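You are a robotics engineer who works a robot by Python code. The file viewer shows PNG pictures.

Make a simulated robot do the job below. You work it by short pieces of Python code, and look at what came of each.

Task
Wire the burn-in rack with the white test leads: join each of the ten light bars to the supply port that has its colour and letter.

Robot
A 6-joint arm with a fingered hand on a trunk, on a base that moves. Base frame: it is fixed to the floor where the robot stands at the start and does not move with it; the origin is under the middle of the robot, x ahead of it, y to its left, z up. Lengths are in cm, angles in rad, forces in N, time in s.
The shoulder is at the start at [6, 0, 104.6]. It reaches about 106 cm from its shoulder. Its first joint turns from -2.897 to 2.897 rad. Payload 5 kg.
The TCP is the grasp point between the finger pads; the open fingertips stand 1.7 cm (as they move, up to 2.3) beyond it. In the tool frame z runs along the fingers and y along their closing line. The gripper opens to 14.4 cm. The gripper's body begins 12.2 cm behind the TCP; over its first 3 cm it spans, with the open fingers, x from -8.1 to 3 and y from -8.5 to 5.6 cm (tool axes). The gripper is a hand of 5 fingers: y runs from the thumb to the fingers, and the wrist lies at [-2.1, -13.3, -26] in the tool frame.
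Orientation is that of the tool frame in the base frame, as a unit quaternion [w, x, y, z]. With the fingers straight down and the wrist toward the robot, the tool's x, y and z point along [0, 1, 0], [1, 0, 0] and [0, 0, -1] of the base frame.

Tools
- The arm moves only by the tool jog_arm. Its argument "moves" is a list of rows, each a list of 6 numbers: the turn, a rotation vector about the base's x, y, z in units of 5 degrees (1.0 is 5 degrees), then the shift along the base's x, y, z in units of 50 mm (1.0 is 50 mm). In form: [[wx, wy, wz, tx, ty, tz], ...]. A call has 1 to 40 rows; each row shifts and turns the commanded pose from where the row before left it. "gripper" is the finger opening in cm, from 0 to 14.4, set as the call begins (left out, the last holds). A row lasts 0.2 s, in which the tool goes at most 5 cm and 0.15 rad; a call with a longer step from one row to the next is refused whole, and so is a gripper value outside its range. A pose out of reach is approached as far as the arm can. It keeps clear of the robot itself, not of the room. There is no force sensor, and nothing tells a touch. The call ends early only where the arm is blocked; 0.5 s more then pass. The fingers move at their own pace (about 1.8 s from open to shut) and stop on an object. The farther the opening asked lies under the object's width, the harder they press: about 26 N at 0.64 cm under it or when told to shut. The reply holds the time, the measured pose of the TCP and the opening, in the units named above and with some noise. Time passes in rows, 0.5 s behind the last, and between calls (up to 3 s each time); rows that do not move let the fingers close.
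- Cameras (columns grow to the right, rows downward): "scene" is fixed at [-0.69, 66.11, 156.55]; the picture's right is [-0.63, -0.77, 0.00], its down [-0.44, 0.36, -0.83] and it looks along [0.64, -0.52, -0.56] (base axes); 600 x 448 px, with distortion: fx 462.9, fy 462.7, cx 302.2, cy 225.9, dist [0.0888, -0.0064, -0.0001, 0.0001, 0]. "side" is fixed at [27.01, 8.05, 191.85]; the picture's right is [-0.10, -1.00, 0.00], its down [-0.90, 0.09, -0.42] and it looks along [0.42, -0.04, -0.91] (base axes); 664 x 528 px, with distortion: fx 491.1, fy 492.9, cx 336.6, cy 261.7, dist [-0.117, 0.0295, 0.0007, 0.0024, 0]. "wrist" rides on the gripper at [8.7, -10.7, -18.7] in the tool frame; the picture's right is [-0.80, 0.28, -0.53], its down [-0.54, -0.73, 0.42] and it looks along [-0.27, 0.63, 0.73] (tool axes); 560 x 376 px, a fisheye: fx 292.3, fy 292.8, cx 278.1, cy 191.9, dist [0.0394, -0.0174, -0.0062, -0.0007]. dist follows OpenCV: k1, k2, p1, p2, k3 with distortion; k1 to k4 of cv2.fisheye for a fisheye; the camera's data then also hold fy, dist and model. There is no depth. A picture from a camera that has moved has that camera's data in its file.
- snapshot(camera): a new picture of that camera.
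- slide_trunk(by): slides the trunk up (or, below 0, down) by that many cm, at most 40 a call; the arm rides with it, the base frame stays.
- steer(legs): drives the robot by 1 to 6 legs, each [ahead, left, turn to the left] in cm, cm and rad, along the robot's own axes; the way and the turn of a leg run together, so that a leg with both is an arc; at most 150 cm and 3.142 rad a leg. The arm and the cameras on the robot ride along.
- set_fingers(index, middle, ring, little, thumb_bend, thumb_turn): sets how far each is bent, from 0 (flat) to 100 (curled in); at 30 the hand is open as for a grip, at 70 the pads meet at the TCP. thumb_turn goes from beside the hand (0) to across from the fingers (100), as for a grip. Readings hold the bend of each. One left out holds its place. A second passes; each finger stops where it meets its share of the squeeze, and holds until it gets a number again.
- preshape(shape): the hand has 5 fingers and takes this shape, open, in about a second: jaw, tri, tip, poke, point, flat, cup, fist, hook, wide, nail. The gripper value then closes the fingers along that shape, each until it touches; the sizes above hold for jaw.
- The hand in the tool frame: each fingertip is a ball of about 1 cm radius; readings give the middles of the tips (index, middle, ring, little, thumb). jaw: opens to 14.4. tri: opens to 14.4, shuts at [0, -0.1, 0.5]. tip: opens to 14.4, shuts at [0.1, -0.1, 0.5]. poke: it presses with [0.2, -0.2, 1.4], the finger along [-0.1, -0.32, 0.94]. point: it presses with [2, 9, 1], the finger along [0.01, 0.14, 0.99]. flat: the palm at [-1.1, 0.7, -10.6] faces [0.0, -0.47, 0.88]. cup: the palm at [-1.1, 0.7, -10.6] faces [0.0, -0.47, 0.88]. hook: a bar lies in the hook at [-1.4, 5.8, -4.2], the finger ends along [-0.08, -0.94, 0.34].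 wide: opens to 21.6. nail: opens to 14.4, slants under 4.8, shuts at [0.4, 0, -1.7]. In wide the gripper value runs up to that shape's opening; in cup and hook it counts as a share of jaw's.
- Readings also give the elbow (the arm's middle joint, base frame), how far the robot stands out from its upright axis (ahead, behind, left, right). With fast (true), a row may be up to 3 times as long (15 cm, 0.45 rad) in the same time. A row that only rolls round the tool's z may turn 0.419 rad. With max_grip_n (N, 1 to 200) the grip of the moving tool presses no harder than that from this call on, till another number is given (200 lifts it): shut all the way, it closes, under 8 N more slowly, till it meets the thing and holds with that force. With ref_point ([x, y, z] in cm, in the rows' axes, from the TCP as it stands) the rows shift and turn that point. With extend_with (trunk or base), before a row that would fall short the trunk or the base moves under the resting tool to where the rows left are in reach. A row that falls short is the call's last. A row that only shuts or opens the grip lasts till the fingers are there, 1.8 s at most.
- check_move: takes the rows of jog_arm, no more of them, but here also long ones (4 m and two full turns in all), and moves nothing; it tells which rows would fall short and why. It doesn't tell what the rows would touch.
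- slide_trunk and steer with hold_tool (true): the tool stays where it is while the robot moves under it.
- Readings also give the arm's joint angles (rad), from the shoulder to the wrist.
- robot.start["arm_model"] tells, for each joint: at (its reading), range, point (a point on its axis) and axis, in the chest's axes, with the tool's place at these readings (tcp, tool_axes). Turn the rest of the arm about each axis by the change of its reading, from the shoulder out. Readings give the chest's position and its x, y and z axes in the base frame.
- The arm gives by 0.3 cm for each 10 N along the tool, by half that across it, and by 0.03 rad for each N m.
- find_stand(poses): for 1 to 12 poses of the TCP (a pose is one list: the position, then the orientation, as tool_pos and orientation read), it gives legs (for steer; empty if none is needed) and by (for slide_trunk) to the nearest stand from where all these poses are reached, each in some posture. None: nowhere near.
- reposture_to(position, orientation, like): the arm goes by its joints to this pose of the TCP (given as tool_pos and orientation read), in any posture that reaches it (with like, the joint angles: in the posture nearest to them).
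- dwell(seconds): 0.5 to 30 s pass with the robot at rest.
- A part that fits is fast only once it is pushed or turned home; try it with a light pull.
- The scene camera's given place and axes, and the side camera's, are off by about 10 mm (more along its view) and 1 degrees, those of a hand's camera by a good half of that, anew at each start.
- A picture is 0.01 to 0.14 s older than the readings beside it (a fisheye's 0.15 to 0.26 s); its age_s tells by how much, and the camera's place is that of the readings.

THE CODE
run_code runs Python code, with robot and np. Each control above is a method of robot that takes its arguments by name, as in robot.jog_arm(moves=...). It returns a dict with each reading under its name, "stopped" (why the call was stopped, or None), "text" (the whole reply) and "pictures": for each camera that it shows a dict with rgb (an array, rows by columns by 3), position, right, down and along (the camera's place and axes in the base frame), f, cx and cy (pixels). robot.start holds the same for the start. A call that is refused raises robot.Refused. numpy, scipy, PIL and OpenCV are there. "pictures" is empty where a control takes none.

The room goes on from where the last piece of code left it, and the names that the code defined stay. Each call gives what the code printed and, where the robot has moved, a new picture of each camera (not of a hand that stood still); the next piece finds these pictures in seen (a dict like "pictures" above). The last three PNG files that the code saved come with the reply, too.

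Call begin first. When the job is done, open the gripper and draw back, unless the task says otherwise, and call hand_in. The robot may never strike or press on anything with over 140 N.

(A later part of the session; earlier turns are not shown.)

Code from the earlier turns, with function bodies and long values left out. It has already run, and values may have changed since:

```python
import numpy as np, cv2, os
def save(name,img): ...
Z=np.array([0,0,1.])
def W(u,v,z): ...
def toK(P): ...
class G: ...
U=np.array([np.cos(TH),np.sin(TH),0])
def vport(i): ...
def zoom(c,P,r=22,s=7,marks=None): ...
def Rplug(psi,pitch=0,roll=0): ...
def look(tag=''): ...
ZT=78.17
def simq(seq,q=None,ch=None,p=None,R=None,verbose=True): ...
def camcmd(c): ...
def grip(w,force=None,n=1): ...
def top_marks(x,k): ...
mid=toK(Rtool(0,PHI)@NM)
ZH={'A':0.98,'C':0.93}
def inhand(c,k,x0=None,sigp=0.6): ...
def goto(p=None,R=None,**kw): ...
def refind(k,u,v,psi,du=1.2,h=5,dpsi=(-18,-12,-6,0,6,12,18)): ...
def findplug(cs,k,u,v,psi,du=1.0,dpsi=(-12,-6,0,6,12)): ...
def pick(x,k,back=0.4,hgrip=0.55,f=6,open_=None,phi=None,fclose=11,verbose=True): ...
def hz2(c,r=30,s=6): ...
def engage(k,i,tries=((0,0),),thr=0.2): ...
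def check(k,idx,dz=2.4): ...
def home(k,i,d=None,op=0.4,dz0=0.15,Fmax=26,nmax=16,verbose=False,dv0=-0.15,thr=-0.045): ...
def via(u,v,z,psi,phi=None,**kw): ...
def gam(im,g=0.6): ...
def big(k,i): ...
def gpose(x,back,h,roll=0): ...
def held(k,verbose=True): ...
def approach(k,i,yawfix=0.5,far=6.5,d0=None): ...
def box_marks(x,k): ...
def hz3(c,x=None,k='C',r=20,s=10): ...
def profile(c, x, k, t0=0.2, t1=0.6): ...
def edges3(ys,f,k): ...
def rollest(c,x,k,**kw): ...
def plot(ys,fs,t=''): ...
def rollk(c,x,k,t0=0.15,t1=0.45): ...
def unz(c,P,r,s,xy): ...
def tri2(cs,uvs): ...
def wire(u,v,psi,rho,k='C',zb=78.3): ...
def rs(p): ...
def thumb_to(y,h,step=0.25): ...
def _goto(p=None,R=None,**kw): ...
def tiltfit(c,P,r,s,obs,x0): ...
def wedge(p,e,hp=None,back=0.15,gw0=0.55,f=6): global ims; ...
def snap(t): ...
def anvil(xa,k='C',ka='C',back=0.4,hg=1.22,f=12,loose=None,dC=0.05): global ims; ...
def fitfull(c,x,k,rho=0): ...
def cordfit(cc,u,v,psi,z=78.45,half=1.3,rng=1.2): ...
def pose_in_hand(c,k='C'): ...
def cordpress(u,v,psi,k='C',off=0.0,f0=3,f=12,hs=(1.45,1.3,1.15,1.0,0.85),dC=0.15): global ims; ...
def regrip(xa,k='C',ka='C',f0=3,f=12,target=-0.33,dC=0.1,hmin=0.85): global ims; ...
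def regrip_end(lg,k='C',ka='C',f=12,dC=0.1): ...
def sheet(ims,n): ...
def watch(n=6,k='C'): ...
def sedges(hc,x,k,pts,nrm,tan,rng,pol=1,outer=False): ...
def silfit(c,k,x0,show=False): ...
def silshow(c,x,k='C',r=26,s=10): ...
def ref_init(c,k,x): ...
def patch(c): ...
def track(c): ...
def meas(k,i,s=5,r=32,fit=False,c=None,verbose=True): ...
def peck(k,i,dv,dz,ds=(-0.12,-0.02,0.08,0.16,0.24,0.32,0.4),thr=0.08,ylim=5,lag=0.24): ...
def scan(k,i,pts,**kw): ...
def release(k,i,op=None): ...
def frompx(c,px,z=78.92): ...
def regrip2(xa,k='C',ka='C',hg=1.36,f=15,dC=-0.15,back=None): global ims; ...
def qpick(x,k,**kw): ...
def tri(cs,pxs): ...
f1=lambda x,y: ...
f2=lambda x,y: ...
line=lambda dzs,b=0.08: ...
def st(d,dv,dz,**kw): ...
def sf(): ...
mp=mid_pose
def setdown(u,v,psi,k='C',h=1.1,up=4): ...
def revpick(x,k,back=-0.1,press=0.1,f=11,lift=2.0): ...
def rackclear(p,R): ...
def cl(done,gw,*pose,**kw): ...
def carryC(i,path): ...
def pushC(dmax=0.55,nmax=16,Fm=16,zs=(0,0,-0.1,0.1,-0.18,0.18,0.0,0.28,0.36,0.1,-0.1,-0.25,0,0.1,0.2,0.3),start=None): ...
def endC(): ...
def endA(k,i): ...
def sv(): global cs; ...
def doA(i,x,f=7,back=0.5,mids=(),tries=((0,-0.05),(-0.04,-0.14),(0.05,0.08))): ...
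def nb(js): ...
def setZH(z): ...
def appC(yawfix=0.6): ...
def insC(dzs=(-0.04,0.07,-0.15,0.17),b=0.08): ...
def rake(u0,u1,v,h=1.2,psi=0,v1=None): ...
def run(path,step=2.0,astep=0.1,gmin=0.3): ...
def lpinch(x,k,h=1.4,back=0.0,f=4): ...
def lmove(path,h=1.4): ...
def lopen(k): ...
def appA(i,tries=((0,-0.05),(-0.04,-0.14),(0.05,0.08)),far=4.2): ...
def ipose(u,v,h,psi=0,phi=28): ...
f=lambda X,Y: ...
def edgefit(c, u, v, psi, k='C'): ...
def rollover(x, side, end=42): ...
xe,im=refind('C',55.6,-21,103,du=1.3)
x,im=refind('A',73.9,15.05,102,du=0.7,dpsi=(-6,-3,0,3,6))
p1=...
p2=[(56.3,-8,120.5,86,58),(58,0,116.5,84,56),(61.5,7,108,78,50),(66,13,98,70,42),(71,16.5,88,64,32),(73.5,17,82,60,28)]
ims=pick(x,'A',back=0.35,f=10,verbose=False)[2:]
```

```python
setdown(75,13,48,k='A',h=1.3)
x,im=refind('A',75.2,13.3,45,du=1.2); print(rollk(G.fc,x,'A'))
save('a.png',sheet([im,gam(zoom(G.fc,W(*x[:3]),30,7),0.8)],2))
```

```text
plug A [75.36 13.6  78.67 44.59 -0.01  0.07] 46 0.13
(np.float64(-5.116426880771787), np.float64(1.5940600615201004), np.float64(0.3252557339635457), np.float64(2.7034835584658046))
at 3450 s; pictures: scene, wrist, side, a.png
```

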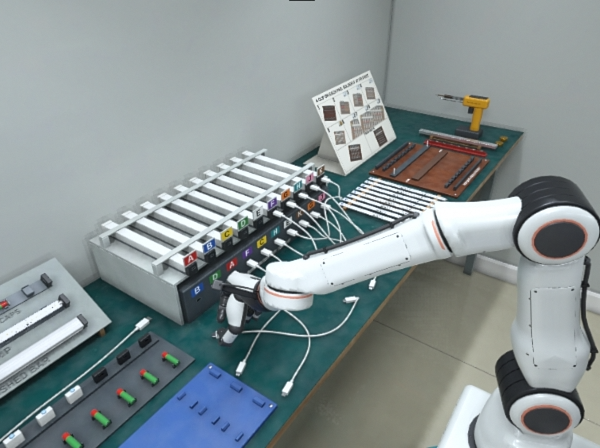

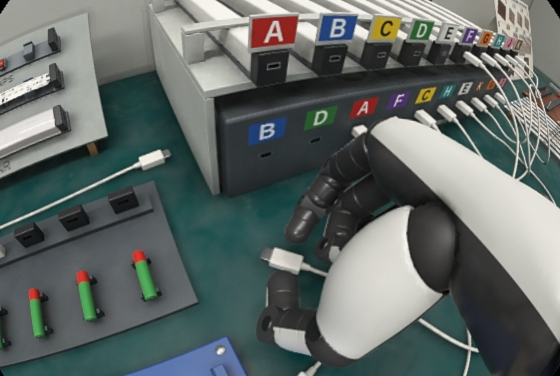

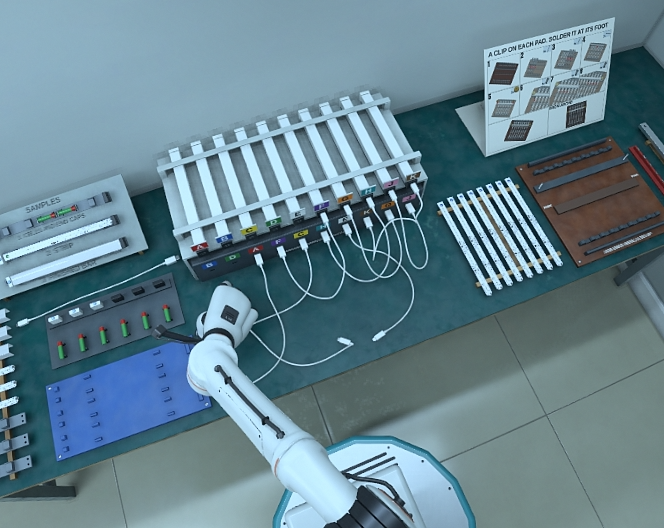

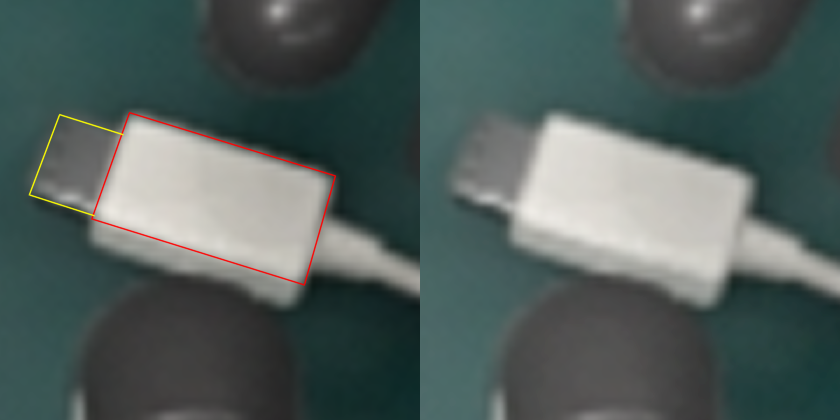

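```python
def appA(i,tries=((0,-0.03),(-0.04,-0.13),(0.05,0.08)),far=4.2):
    c=held('A'); G.cur=('A',i); G.ref=None
    approach('A',i,far=far); ims=big('A',i)[:1]; ok=False
    if G.m['x'][1]-mid[1]<0.16 and abs(G.m['x'][3])<5 and G.last['grip_width']>0.93:
        ref_init(G.m['c'],'A',np.r_[G.m['x'][:4],0,0]); G.x0=G.m['x'].copy()
        G.log=[]; G.verb=False; ok,b=engage('A',i,tries,thr=0.17); ims+=[gam(a) for a in b]
        if ok: d,b=pushC(dmax=0.49,nmax=10,Fm=15,zs=(0,0,0.1,-0.1,0.18,-0.18,0,0.1,-0.1,0)); ims+=b[-2:]; ok=d>0.39
    save('a.png',sheet(ims,4)); return ok
ims=pick(x,'A',back=0.5,f=8,verbose=False)[2:]; print(G.last['grip_width'],G.xi.round(2))
via(76.3,9,83.7,15,step=1.5); via(76.6,5.7,83.7,-1,step=1.5)
ok=appA(1); print(ok)
```

```text
refit [-0.06 -0.04 -0.   -0.58  0.02  0.21] 38 0.16
1.18 [-0.05  0.1   1.12  1.43  0.01  0.14]
  held gw 1.06 rel [0.55 0.02] yaw -0.8 32
inhand [ 0.55  0.04 -0.55 -2.08  0.04  0.25] 31 0.3 gw 1.08
vo 143 off [-0.12  0.05  0.01] [ 0.08  0.05 -0.06]
 cmd [-0.5 -0.   0. ] give [ 0.07 -0.04 -0.03] 143 | gw 1.08 [ 0.55  0.02 -1.28] 0.32 | tip [-0.56  0.02 -0.02]
try 0 -0.03
 cmd [-0.4  -0.   -0.03] give [ 0.02 -0.   -0.02] 137 | gw 1.08 [ 0.55  0.02 -1.28] 0.1 | tip [-0.42  0.02 -0.04]
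 cmd [-0.3  -0.   -0.03] give [ 0.02 -0.03  0.01] 142 | gw 1.08 [ 0.55  0.02 -1.31] 0.08 | tip [-0.3  -0.02 -0.  ]
 cmd [-0.05  0.   -0.03] give [-0.01  0.    0.07] 142 | gw 1.08 [ 0.55  0.02 -1.24] 0.15 | tip [-0.08  0.03  0.04]
 cmd [ 0.07 -0.   -0.03] give [0.08 0.05 0.01] 118 | gw 1.08 [ 0.53  0.02 -1.99] 0.24 | tip [ 0.11  0.04 -0.02]
 cmd [ 0.16  0.   -0.03] give [ 0.04 -0.    0.02] 124 | gw 1.09 [ 0.52  0.02 -0.74] 0.3 | tip [ 0.15  0.03 -0.01]
 cmd [ 0.25 -0.   -0.07] give [0.02 0.01 0.06] 113 | gw 1.08 [ 0.52  0.02 -0.8 ] 0.33 | tip [ 0.23  0.04 -0.  ]
(0.33 -0.00 -0.04) depth 0.29 tip(0.06 -0.00) yaw h-0.9 w0.7 pos(0.52 0.02) F [-1. -2. -3.] 1.02
(0.41 0.02 -0.04) depth 0.30 tip(0.07 0.00) yaw h-1.2 w0.6 pos(0.52 0.02) F [ 3. -1. -2.] 1.01
(0.49 0.02 -0.04) depth 0.34 tip(0.03 -0.06) yaw h-1.9 w-0.1 pos(0.52 0.03) F [ 6. -1.  1.] 1.01
(0.57 0.02 -0.04) depth 0.38 tip(0.03 -0.09) yaw h-2.4 w0.2 pos(0.52 0.02) F [ 9. -2.  3.] 1.02
(0.65 0.02 -0.04) depth 0.40 tip(-0.05 -0.11) yaw h-3.8 w-0.3 pos(0.49 0.01) F [11. -1.  4.] 1.03
(0.69 0.02 -0.04) depth 0.44 tip(-0.06 -0.13) yaw h-3.8 w0.4 pos(0.49 0.01) F [12. -0.  5.] 1.03
(0.73 0.02 -0.04) depth 0.47 tip(-0.04 -0.13) yaw h-3.9 w1.2 pos(0.51 0.02) F [13.  0.  5.] 1.03
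pp [ 0.73  0.02 -0.04  4.94]
True
at 3479 s; pictures: scene, wrist, side, a.png
```

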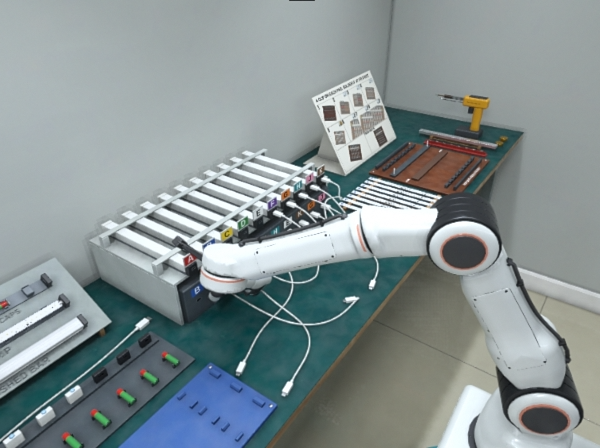

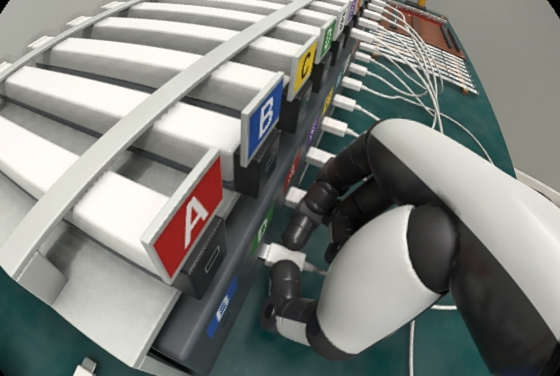

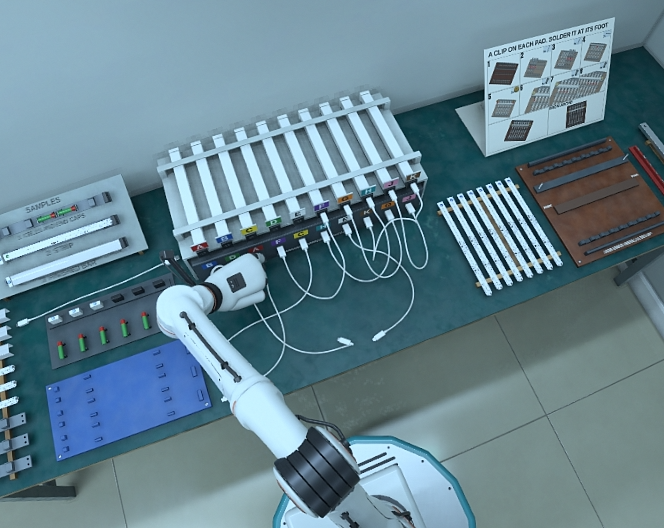

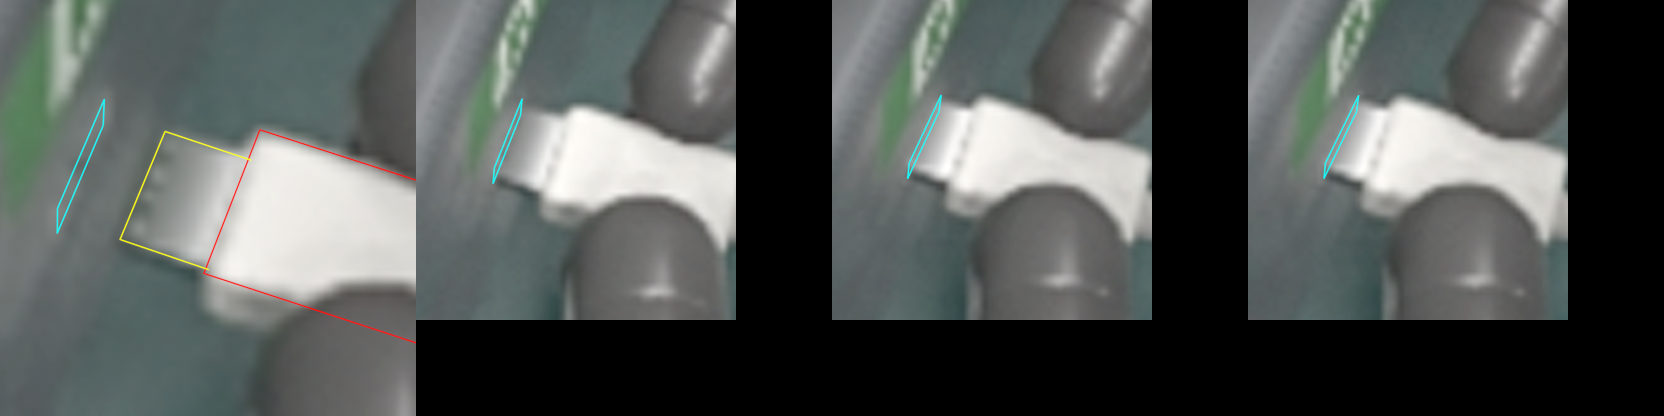

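```python
st(0.78,0.02,0.08,yaw=2); st(0.80,0.02,0.12,yaw=1); st(0.6,0.02,0.02,yaw=0.5)
ims=[release('A',1)]
ims+=home('A',1); ims=[cv2.resize(a,(320,320)) for a in ims]; ims+=nb((2,3))
save('a.png',sheet(ims,5))
goto(G.cp+3*Z-3*U,step=1.5); via(68,4,94,10,step=2.5,grip=2.6,force=20); save('b.png',sv())
```

```text
(0.78 0.02 0.08) depth 0.61 tip(0.02 -0.05) yaw h-1.1 w2.3 pos(0.54 0.02) F [10.  5.  6.] 1.01
(0.80 0.02 0.12) depth 0.62 tip(-0.01 -0.02) yaw h-1.2 w1.3 pos(0.54 0.02) F [11.  6.  6.] 1.01
(0.60 0.02 0.02) depth 0.53 tip(0.00 -0.02) yaw h-2.1 w-0.2 pos(0.46 0.03) F [-2.  2. -0.] 1.03
released A 1 [-0.53  0.03 -0.01  1.48  1.86  0.57] 48 0.22 loc 54
 gw 0.32 mid [-4.53 -0.2   0.08] off [-0.01  0.08 -0.01] F [0. 0. 0.] plug [-0.52 -0.03  1.8   1.22] 43
home [(7, -0.52, 1), (15, -0.51, 0), (21, -0.47, -1), (21, -0.29, -5), (19, -0.12, -5), (23, -0.07, -4), (22, -0.09, -5), (22, -0.07, -3), (22, -0.05, -1), (24, -0.06, 1), (24, -0.06, 0), (23, -0.05, 0)]
 gw 1.11 mid [-4.98 -0.42  2.46] off [-0.07  0.09 -0.02] F [0. 0. 0.] plug [-0.05  0.01  0.46  2.23] 48
HOMED A 1 [-0.05  0.01  0.46  2.23]
2 [-0.04 -0.04  0.    1.58  0.51  0.44] 47 0.12
3 [-0.05  0.03  0.    0.63  1.92  0.05] 47 0.09
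at 3510 s; pictures: scene, wrist, side, a.png, b.png
```

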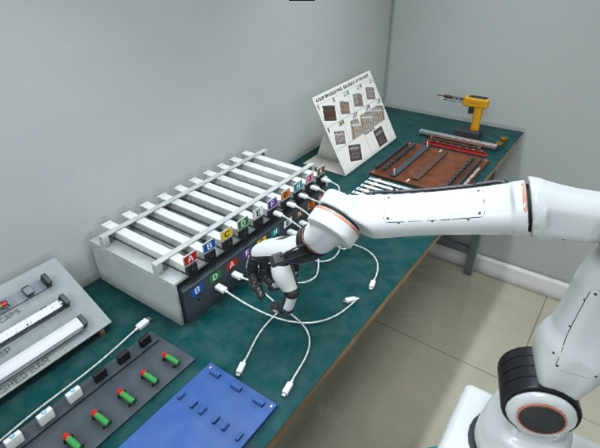

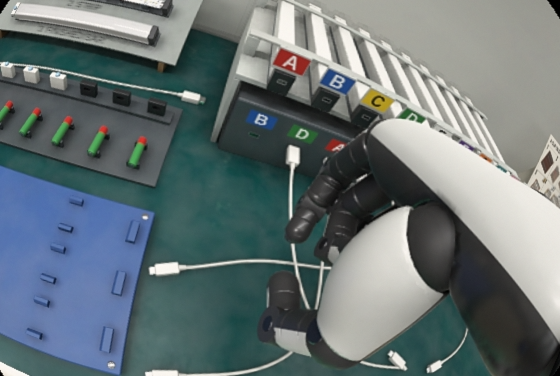

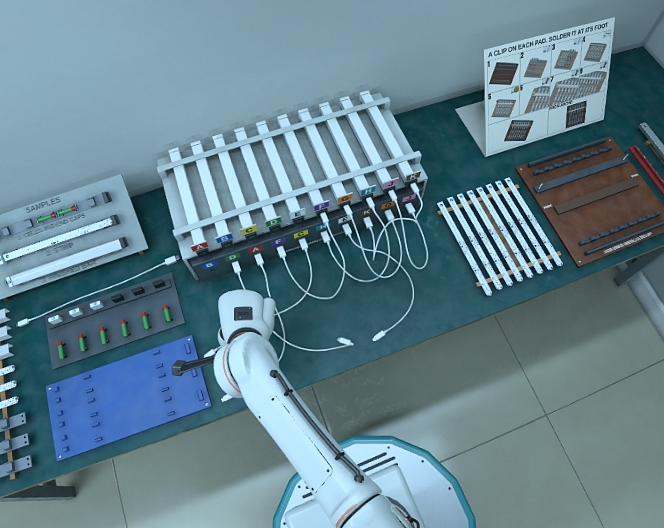

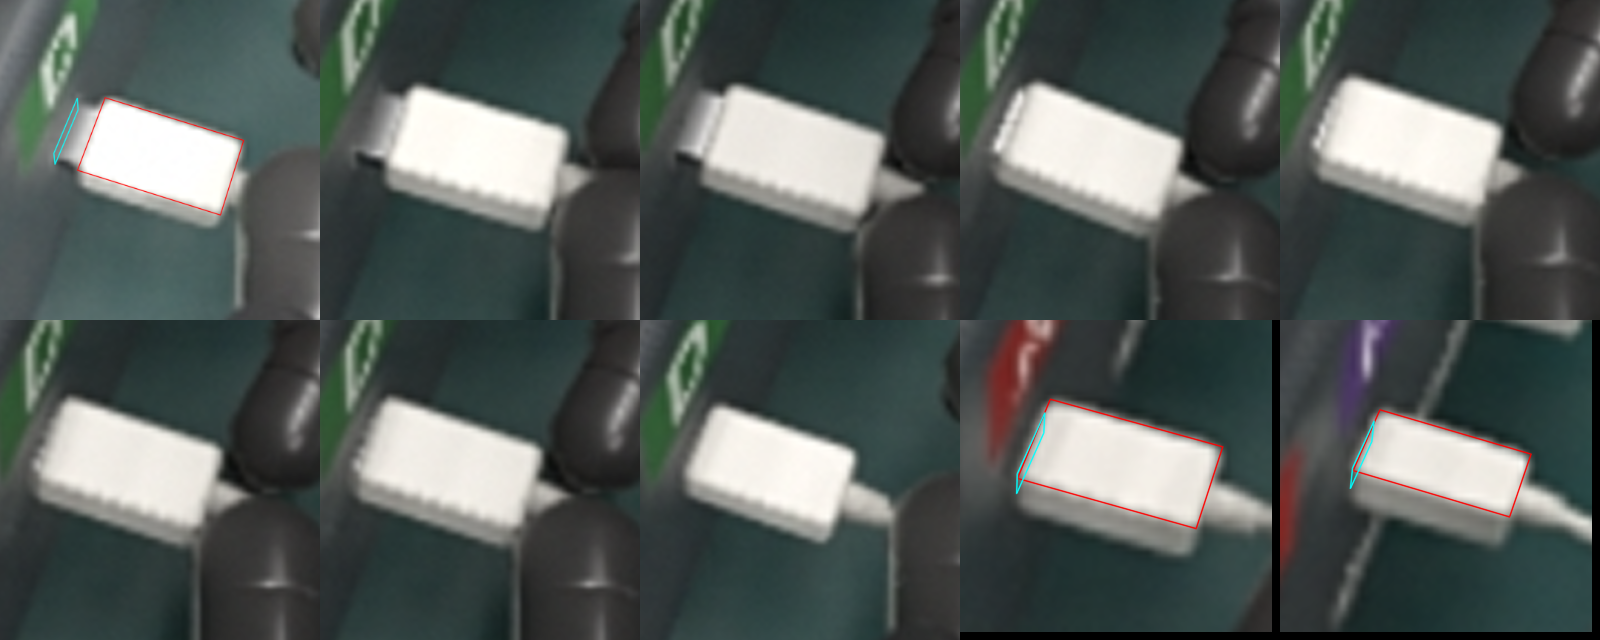

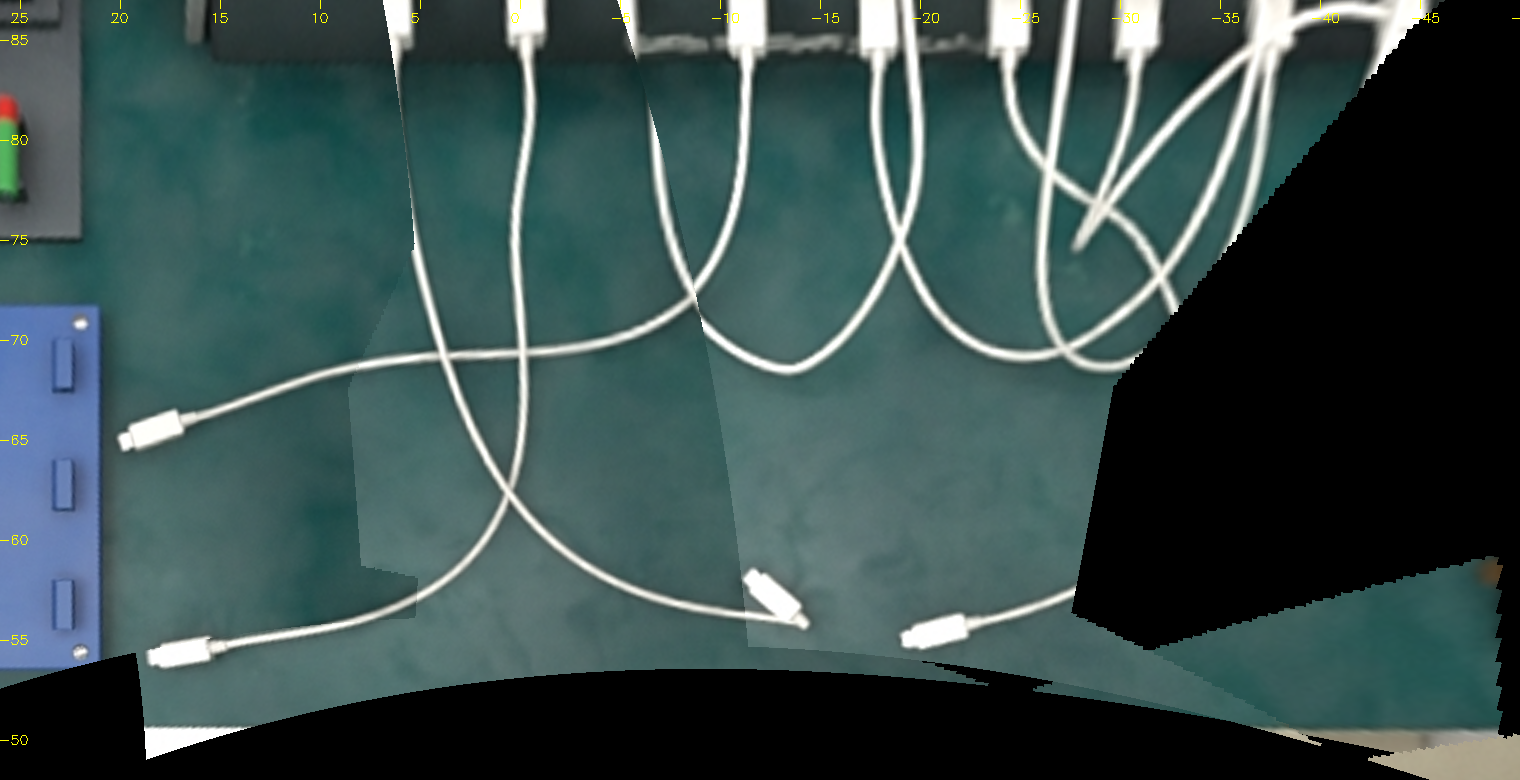

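```python
via(68,4,92,20,step=2.5,grip=1.1,force=20); ims=[]
for i in (3,1):
    via(76,vport(i),88,0,step=2.5); ims+=check('A',[i]); G.d=G.chk['A',i]
    ims+=home('A',i,dz0=0.38,dv0=-0.08,nmax=7)[-2:]; goto(G.cp+2*Z-2*U,step=1.5)
ims+=check('A',[2]); goto(G.cp+3*Z-3*U,step=1.5)
save('a.png',sheet([cv2.resize(a,(320,320)) for a in ims],4))
```

```text
A 3 [-0.05  0.01  0.39  1.25] 95 0.14
 gw 0.27 mid [-4.17 -0.17  0.3 ] off [0.   0.08 0.04] F [0. 0. 0.] plug [-0.03 -0.05  1.33  0.95] 48
home [(5, -0.04, 1), (12, -0.04, 1), (20, -0.04, 1), (27, -0.03, 0)]
 gw 1.13 mid [-4.9  -0.17  2.72] off [-0.16  0.11 -0.05] F [0. 0. 0.] plug [-0.03  0.02 -0.29  1.39] 48
HOMED A 3 [-0.03  0.02 -0.29  1.39]
A 1 [-0.06  0.02 -0.05  1.83] 96 0.16
 gw 0.3 mid [-4.12 -0.12  0.49] off [-0.04  0.05 -0.09] F [0. 0. 0.] plug [-0.04  0.   -0.53  1.13] 48
home [(4, -0.05, -1), (15, -0.05, -1), (22, -0.04, 0), (18, -0.03, 1)]
 gw 1.07 mid [-4.99 -0.12  2.95] off [-0.05  0.17 -0.01] F [0. 0. 0.] plug [-0.02 -0.   -0.07 -0.17] 48
HOMED A 1 [-0.02 -0.   -0.07 -0.17]
A 2 [-0.04 -0.02  1.59  1.62] 96 0.17
at 3542 s; pictures: scene, wrist, side, a.png
```

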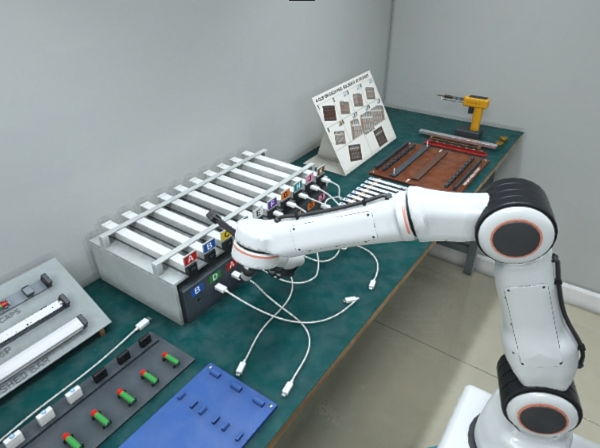

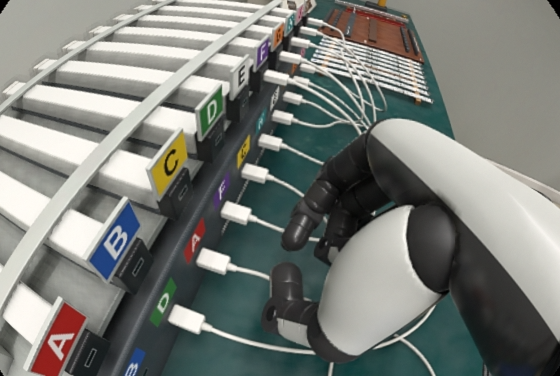

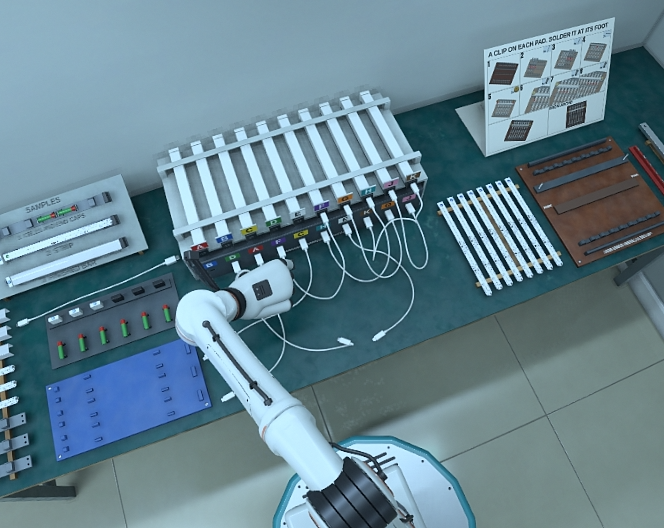

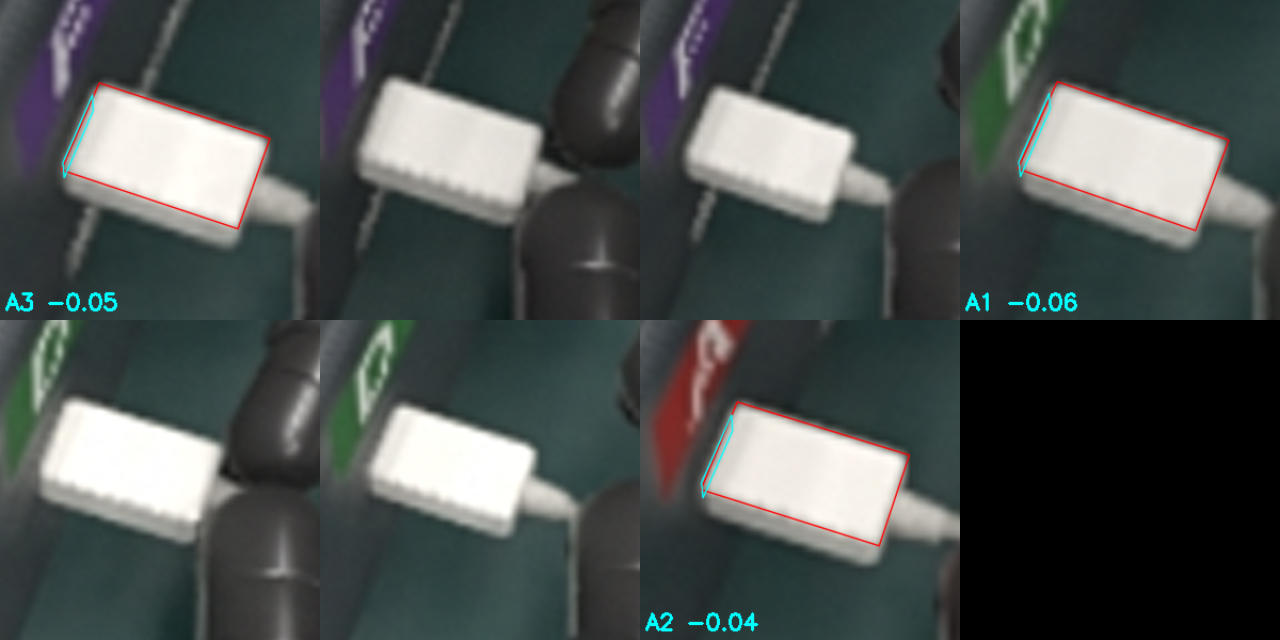

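```python
seq=[mp(62,-8,90,30,15),mp(56,-11.5,83.5,50,6),mp(57.2,-12.8,79.6,50,6),mp(58,-14.2,79.6,5,12),mp(57.8,-15.8,79.6,-40,20),mp(57.5,-16,79.6,-85,28),mp(57.5,-14,79.6,-100,28)]
print(simq(seq))
grip(2.6,20,1); via(62,-8,90,30,15,step=2.5); via(56,-11.5,83.8,50,6,step=2); robot.dwell(seconds=0.5); c=camcmd(look())
x=findplug([c],'C',57.2,-12.8,50,du=0.9); print(rollk(c,x,'C'))
save('a.png',sheet([zoom(c,W(*x[:3]),30,8,top_marks(x,'C')),gam(zoom(c,W(*x[:3]),30,8),0.8)],2))
```

```text
[62.144 -7.997 88.253] [-0.087 -0.317  0.     2.167 -0.924  1.043  1.277] E 0.00 marg 0.40 q6min 1.04 wrist [ 47.91   -0.858 112.824]
[ 55.958 -11.659  81.755] [ 0.105 -0.442  0.     2.398 -0.676  0.75   0.766] E 0.00 marg 0.17 q6min 0.75 wrist [ 42.68   -6.791 107.393]
[ 57.158 -12.959  77.855] [ 0.146 -0.351  0.     2.432 -0.698  0.602  0.859] E 0.00 marg 0.13 q6min 0.60 wrist [ 43.88   -8.091 103.493]
[ 58.041 -14.267  77.849] [-0.06  -0.174  0.     2.298 -1.12   1.153  1.775] E 0.00 marg 0.14 q6min 0.66 wrist [ 49.45   -1.667 102.844]
[ 57.968 -16.032  77.871] [-0.108  0.09   0.     2.051 -1.165  1.655  2.279] E 0.00 marg 0.29 q6min 1.22 wrist [ 58.193   1.14  101.585]
[ 57.475 -16.52   77.926] [-0.036  0.393  0.     1.693 -1.16   2.159  2.604] E 0.00 marg 0.40 q6min 1.72 wrist [69.499 -1.354 99.897]
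[ 57.341 -14.496  77.926] [-0.004  0.48   0.     1.564 -1.124  2.337  2.672] E 0.00 marg 0.33 q6min 2.22 wrist [72.881 -2.959 99.897]
True
plug C [ 57.24 -12.77  78.62  49.04  -0.04   0.21] 46 0.28
(np.float64(0.9597349543522036), np.float64(1.2157974696924227), np.float64(0.32618932846432547), np.float64(1.8052214862272216))
at 3547 s; pictures: scene, wrist, side, a.png
```

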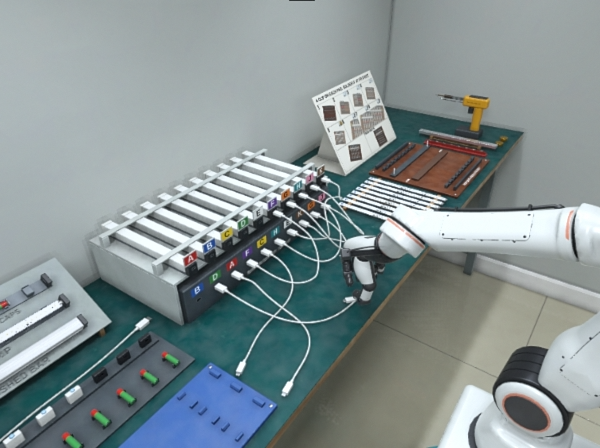

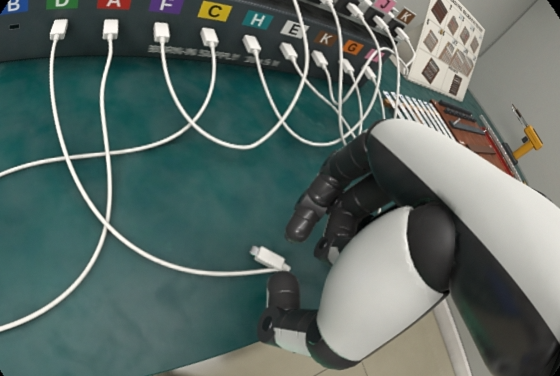

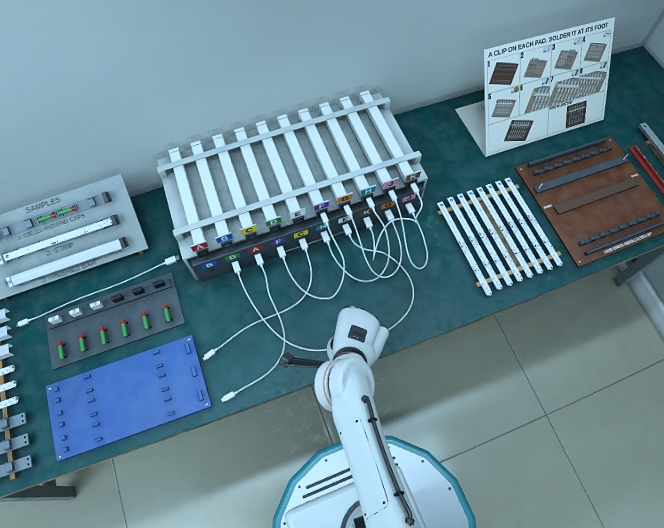

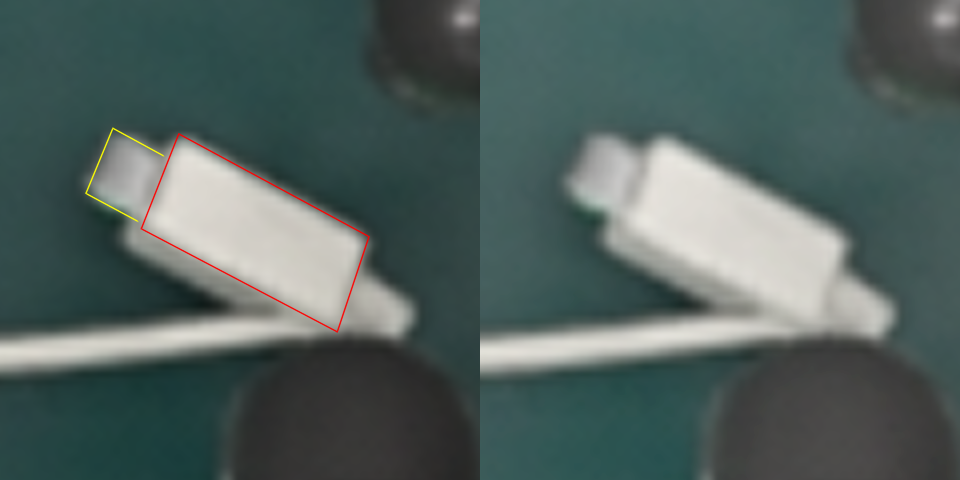

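```python
a=Rplug(x[3])[:,0]; p=x[:2]+0.25*toK(a)[:2]
via(p[0],p[1],ZT+4,x[3],6,grip=1.9,force=20,step=1.5); via(p[0],p[1],ZT+2.1,x[3],6,step=1); via(p[0],p[1],ZT+1.42,x[3],6,step=0.4); grip(0,4,5); print(G.last['grip_width'])
for P in [(58.6,-14.2,5,12),(58.8,-16,-40,20),(58.3,-17,-80,28),(57.8,-15.6,-88,28)]:
    via(P[0],P[1],ZT+1.37,P[2],P[3],step=0.6,astep=0.06); print(G.last['grip_width'],end=' ')
ims=[hz2(look())]; lopen('C')
xd,im=refind('C',57.8,-15.4,-84,du=1.2); print(rollk(G.fc,xd,'C')); save('a.png',sheet(ims+[im],2))
```

```text
0.61
0.57 0.56 0.57 0.57 plug C [ 58.95 -16.5   78.62 -98.69   0.01  -0.02] 6 0.15
(np.float64(-59.577365397056184), np.float64(1.8011580567325904), np.float64(-0.6243331571576957), np.float64(0.20976785881138255))
at 3566 s; pictures: scene, wrist, side, a.png
```

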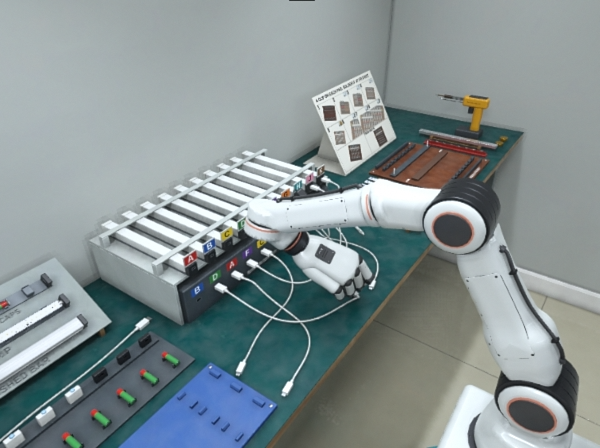

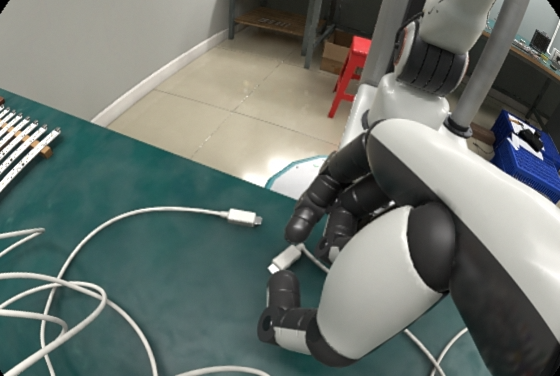

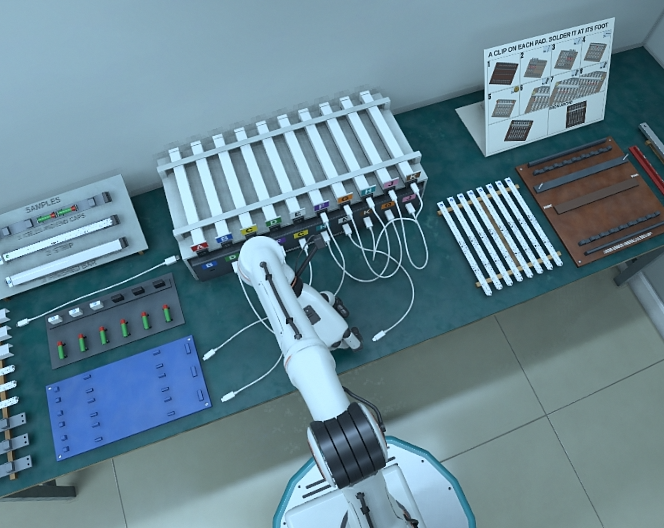

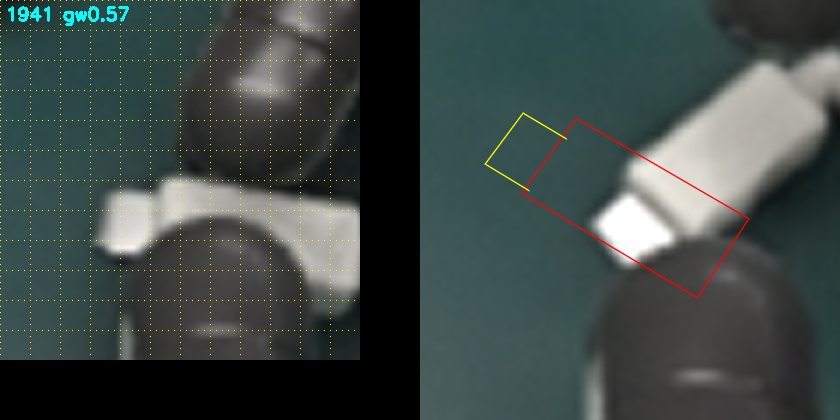

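```python
p=frompx(G.fc,(287,258)); xd=findplug([G.fc],'C',p[0],p[1],-32,du=0.8,dpsi=(-16,-8,0,8,16))
path=[(55.5,-16,-80),(53.2,-16.5,-118),(52.3,-17.4,-125)]
print(simq([gpose(xd,0,1.4)]+[mp(u,v,79.5,ps) for u,v,ps in path]))
via(57,-15,84,-50,step=2)
lpinch(xd,'C',h=1.33,back=0.15,f=6); lmove(path,h=1.3); robot.dwell(seconds=1.0); ims=[hz2(look())]
s=robot.snapshot(camera='scene')['pictures']['scene']['rgb']; save('a.png',sheet(ims+[cv2.resize(s[230:400,200:400],None,fx=3,fy=3,interpolation=cv2.INTER_CUBIC)],2))
```

```text
plug C [ 57.63 -15.72  78.62 -24.38   0.07   0.07] 41 0.3
[ 58.075 -16.002  77.896] [-0.155 -0.08   0.     2.288 -1.27   1.378  2.414] E 0.00 marg 0.28 q6min 1.38 wrist [50.76   1.917 99.867]
[ 55.521 -16.52   77.826] [-0.058  0.309  0.     1.816 -1.145  2.069  2.622] E 0.00 marg 0.32 q6min 1.46 wrist [66.177 -0.364 99.797]
[ 52.896 -16.923  77.826] [ 0.133  0.444  0.     1.621 -1.008  2.354  2.824] E 0.00 marg 0.18 q6min 2.12 wrist [ 71.24  -10.752  99.797]
[ 51.947 -17.783  77.826] [ 0.189  0.446  0.     1.617 -0.969  2.368  2.875] E 0.00 marg 0.13 q6min 2.36 wrist [ 70.906 -13.894  99.797]
True
pinch 0.64
0.68 0.68 0.68
at 3581 s; pictures: scene, wrist, side, a.png
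```

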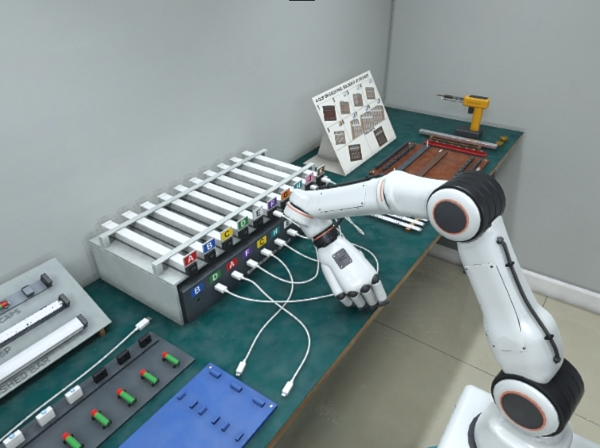

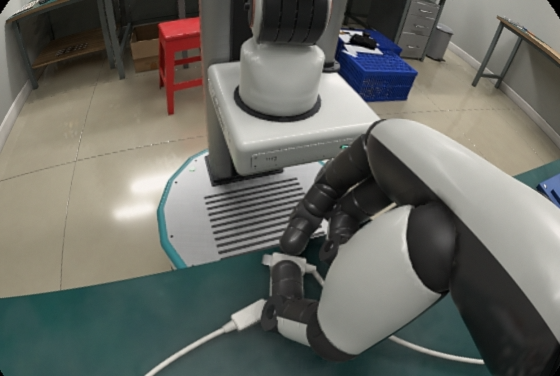

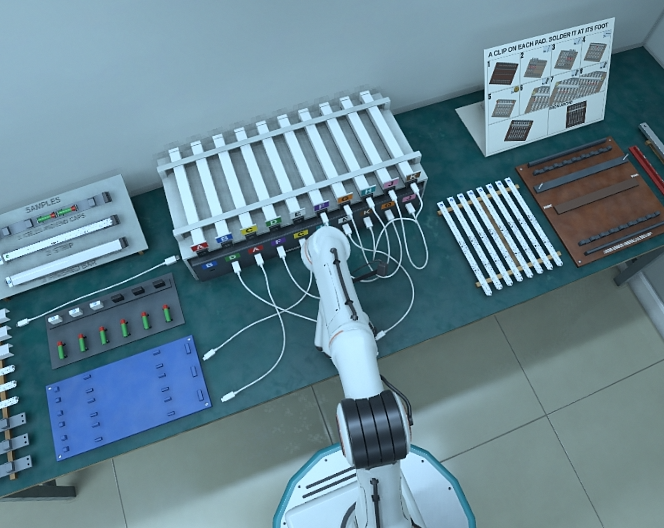

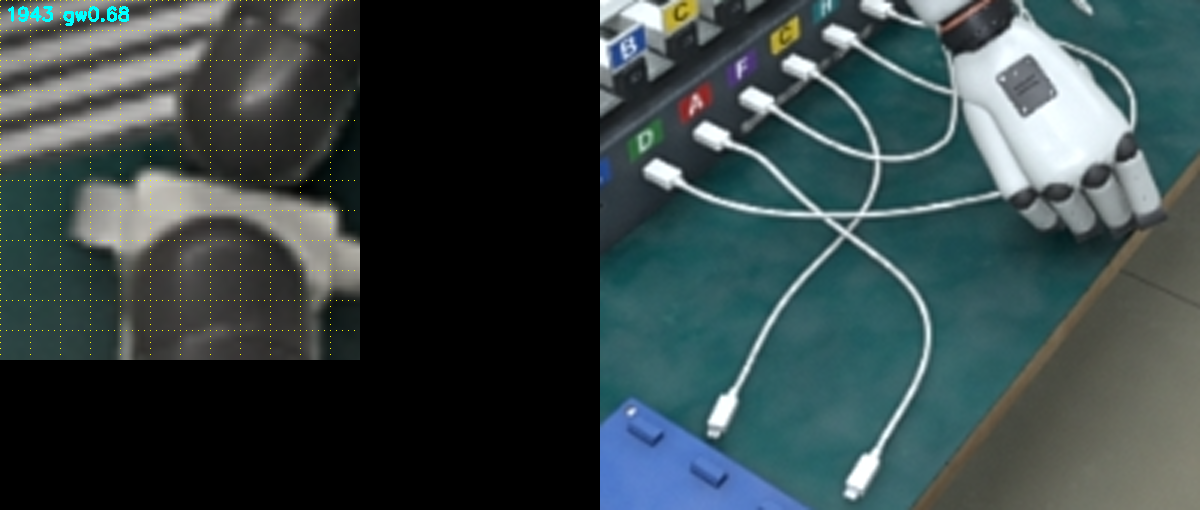

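```python
lmove([(52.2,-18.0,-128),(54,-15,-118),(55.8,-13,-108)],h=1.3); lopen('C')
xd,im=refind('C',55.8,-13,-98,du=1.2,dpsi=(-16,-8,0,8,16,24,32)); print(rollk(G.fc,xd,'C')); save('a.png',im)
```

```text
0.69 0.69 0.52 plug C [ 55.76 -13.26  78.62 -94.98  -0.02   0.19] 42 0.22
(np.float64(-1.5836948424054427), np.float64(1.2377613033427703), np.float64(0.2899723971587247), np.float64(1.6633114265568452))
at 3589 s; pictures: scene, wrist, side, a.png
```

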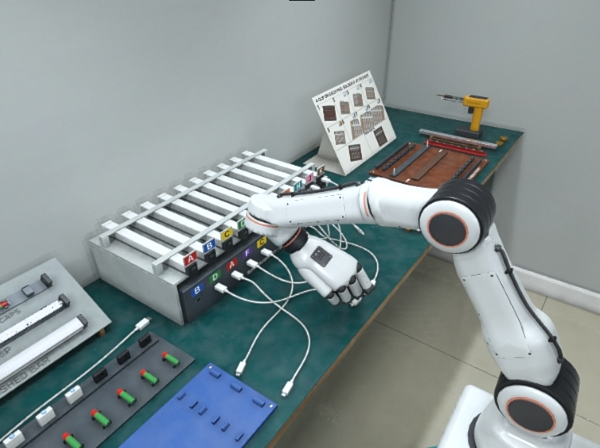

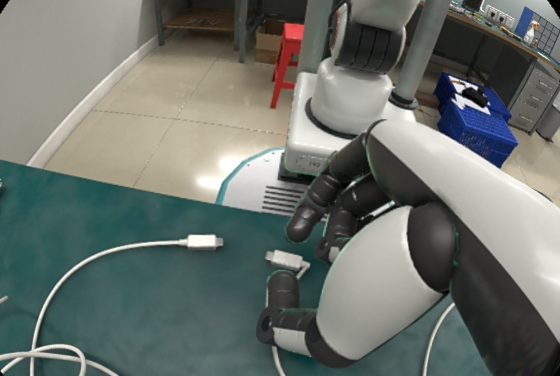

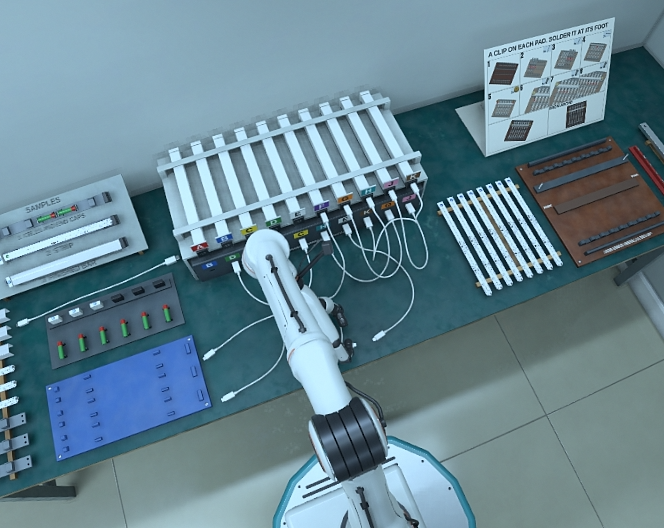

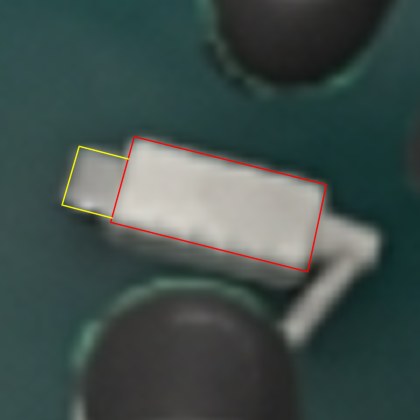

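```python
via(59,-14,88,-80,step=2.5); via(63,-18,89,10,step=2.5); via(58,-21,88,95,step=2.5)
x,im=refind('C',xe[0],xe[1],xe[3],du=0.9); print(rollk(G.fc,x,'C'))
c=qpick(x,'C',back=0.35,lift=2.2)
xa=xd.copy(); xa[3]+=180; xa[4:]=0
r=regrip2(xa,hg=1.28)
print(G.y0, ZH['C']-mid[2], G.xa)
save('b.png',hz3(look()))
```

```text
plug C [ 55.4  -21.03  78.62 103.84  -0.02   0.29] 42 0.25
(np.float64(-0.021126630235034582), np.float64(1.2163213913300706), np.float64(0.3070092296810927), np.float64(1.982071849769536))
e [ 0.   -0.14 -0.  ] refit [-0.09 -0.06 -0.   -0.34 -0.01  0.15] 32 0.23
  held gw 0.75 rel [0.35 0.11] yaw 2.4 23
  held gw 0.63 rel [0.37 0.25] yaw 2.0 23
anvil refit [-0.11  0.16 -0.01  0.22 -0.1   0.53] 47 0.31 e [-0.02 -0.    0.01]
 pressed gw 0.75 h 1.62 rel [ 0.48  0.01 -0.54] yaw -0.9 24
 dropped at 1.7 1.73 1.26
 shut gw 0.87 h 1.26 rel [ 0.73 -0.28 -0.54] yaw 7.7 36
 lift gw 0.87 h 3.02 rel [0.65 0.06 0.23] yaw 10.5 36
anvil after [-0.24 -0.11 -0.   12.59 -0.06  0.34] 45 0.24
 firm gw 0.65 h 3.02 rel [0.65 0.17 0.23] yaw 6.0 31
full [ 0.64  0.09  0.23  8.95 -3.23  3.52] [12  9  5] [3.47 1.19 0.36 1.79]
dC -0.23 sil [0.65 0.18 0.23 5.96 0.   0.  ]
[0.13  0.248 1.903 5.964 0.    0.   ] 0.22966076067847796 [ 55.406 -13.211  78.608  97.833  -0.161   0.869]
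at 3626 s; pictures: scene, wrist, side, b.png
```

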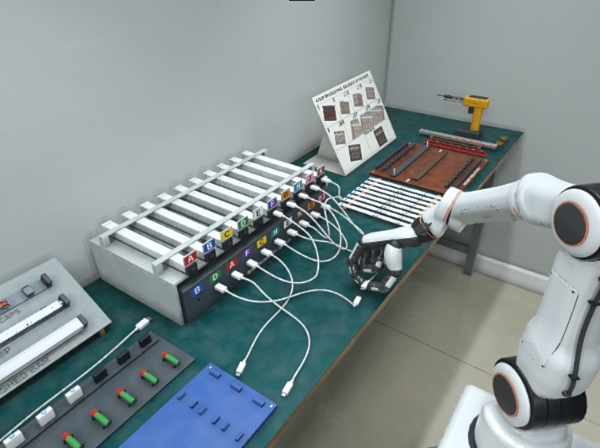

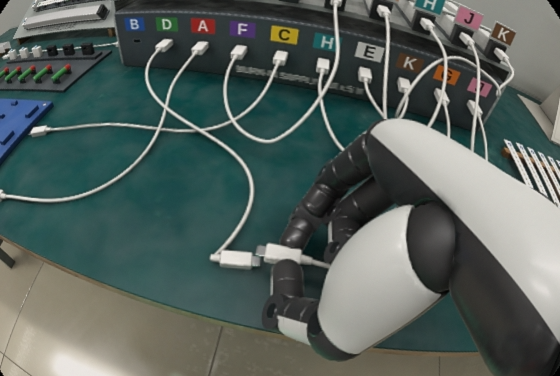

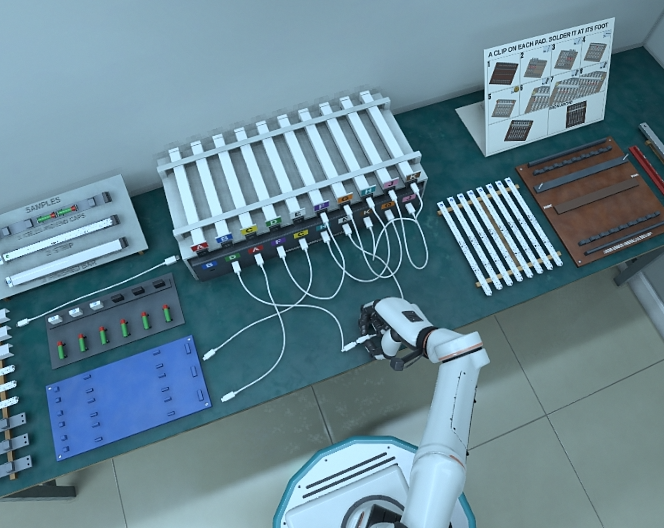

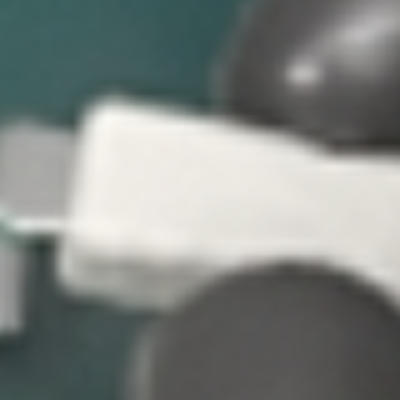

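```python
ims=carryC(4,[(56,-14,85,92),(60,-11.7,90,55),(66,-11.7,95,15),(77.2,-11.7,95.5,-3),(77.5,-11.7,92.3,-3)])
save('a.png',sheet(ims,3))
def autoZH():
    c=look(); y=silfit(c,'C',inhand(c,'C',G.xi)[0])[0]; t=np.array(G.last['fingertips']); rel=-(t[0,1]+t[4,1])/2-mid[1]; z=ZH['C']-mid[2]
    dz=np.clip((rel+0.055-(y[1]-mid[1]))/0.52,-0.2,0.2)*0.7; print('fingers rel %.2f sil %.2f yaw %.1f ZH %.2f -> %.2f'%(rel,y[1]-mid[1],y[3],z,z+dz)); setZH(z+dz)
autoZH(); appC(0.9)
```

```text
held gw 0.60 rel [0.65 0.12] yaw 7.6 32
  held gw 0.60 rel [0.63 0.1 ] yaw 7.9 27
Traceback (most recent call last):
  File "code63", line 9, in via
    p=p0+(np.array([u,v,z])-p0)*t; goto(*mid_pose(*p,cur+(psi-cur)*t,phi0+(phi-phi0)*t),**kw)
                                   ~~~~^^^^^^^^^^^^^^^^^^^^^^^^^^^^^^^^^^^^^^^^^^^^^^^^^^^^^^
  File "code76", line 19, in goto
    return _goto(p,R,**kw)
  File "code217", line 6, in _goto
    return _goto0(p,R,**kw)
  File "code27", line 9, in goto
    if not t.startswith('every row is in reach'): raise RuntimeError('check: '+t)
                                                  ^^^^^^^^^^^^^^^^^^^^^^^^^^^^^^^
RuntimeError: check: would fall short: row 1, 2, 3, 4, 5 (row 1: the arm would meet the robot's body; short by 0.7 cm and 0.07 rad; another posture of the arm reaches the last pose; with extend_with the robot looks for a place from which the rows are in reach)
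fingertips at the last pose, as now bent (base frame): [[67.8, 4.6, 94.9], [62.9, 3.7, 100.0], [60.6, 2.8, 99.7], [58.9, 1.9, 99.6], [66.1, 6.9, 95.0]]
at 3630 s; pictures: scene, wrist, side
```

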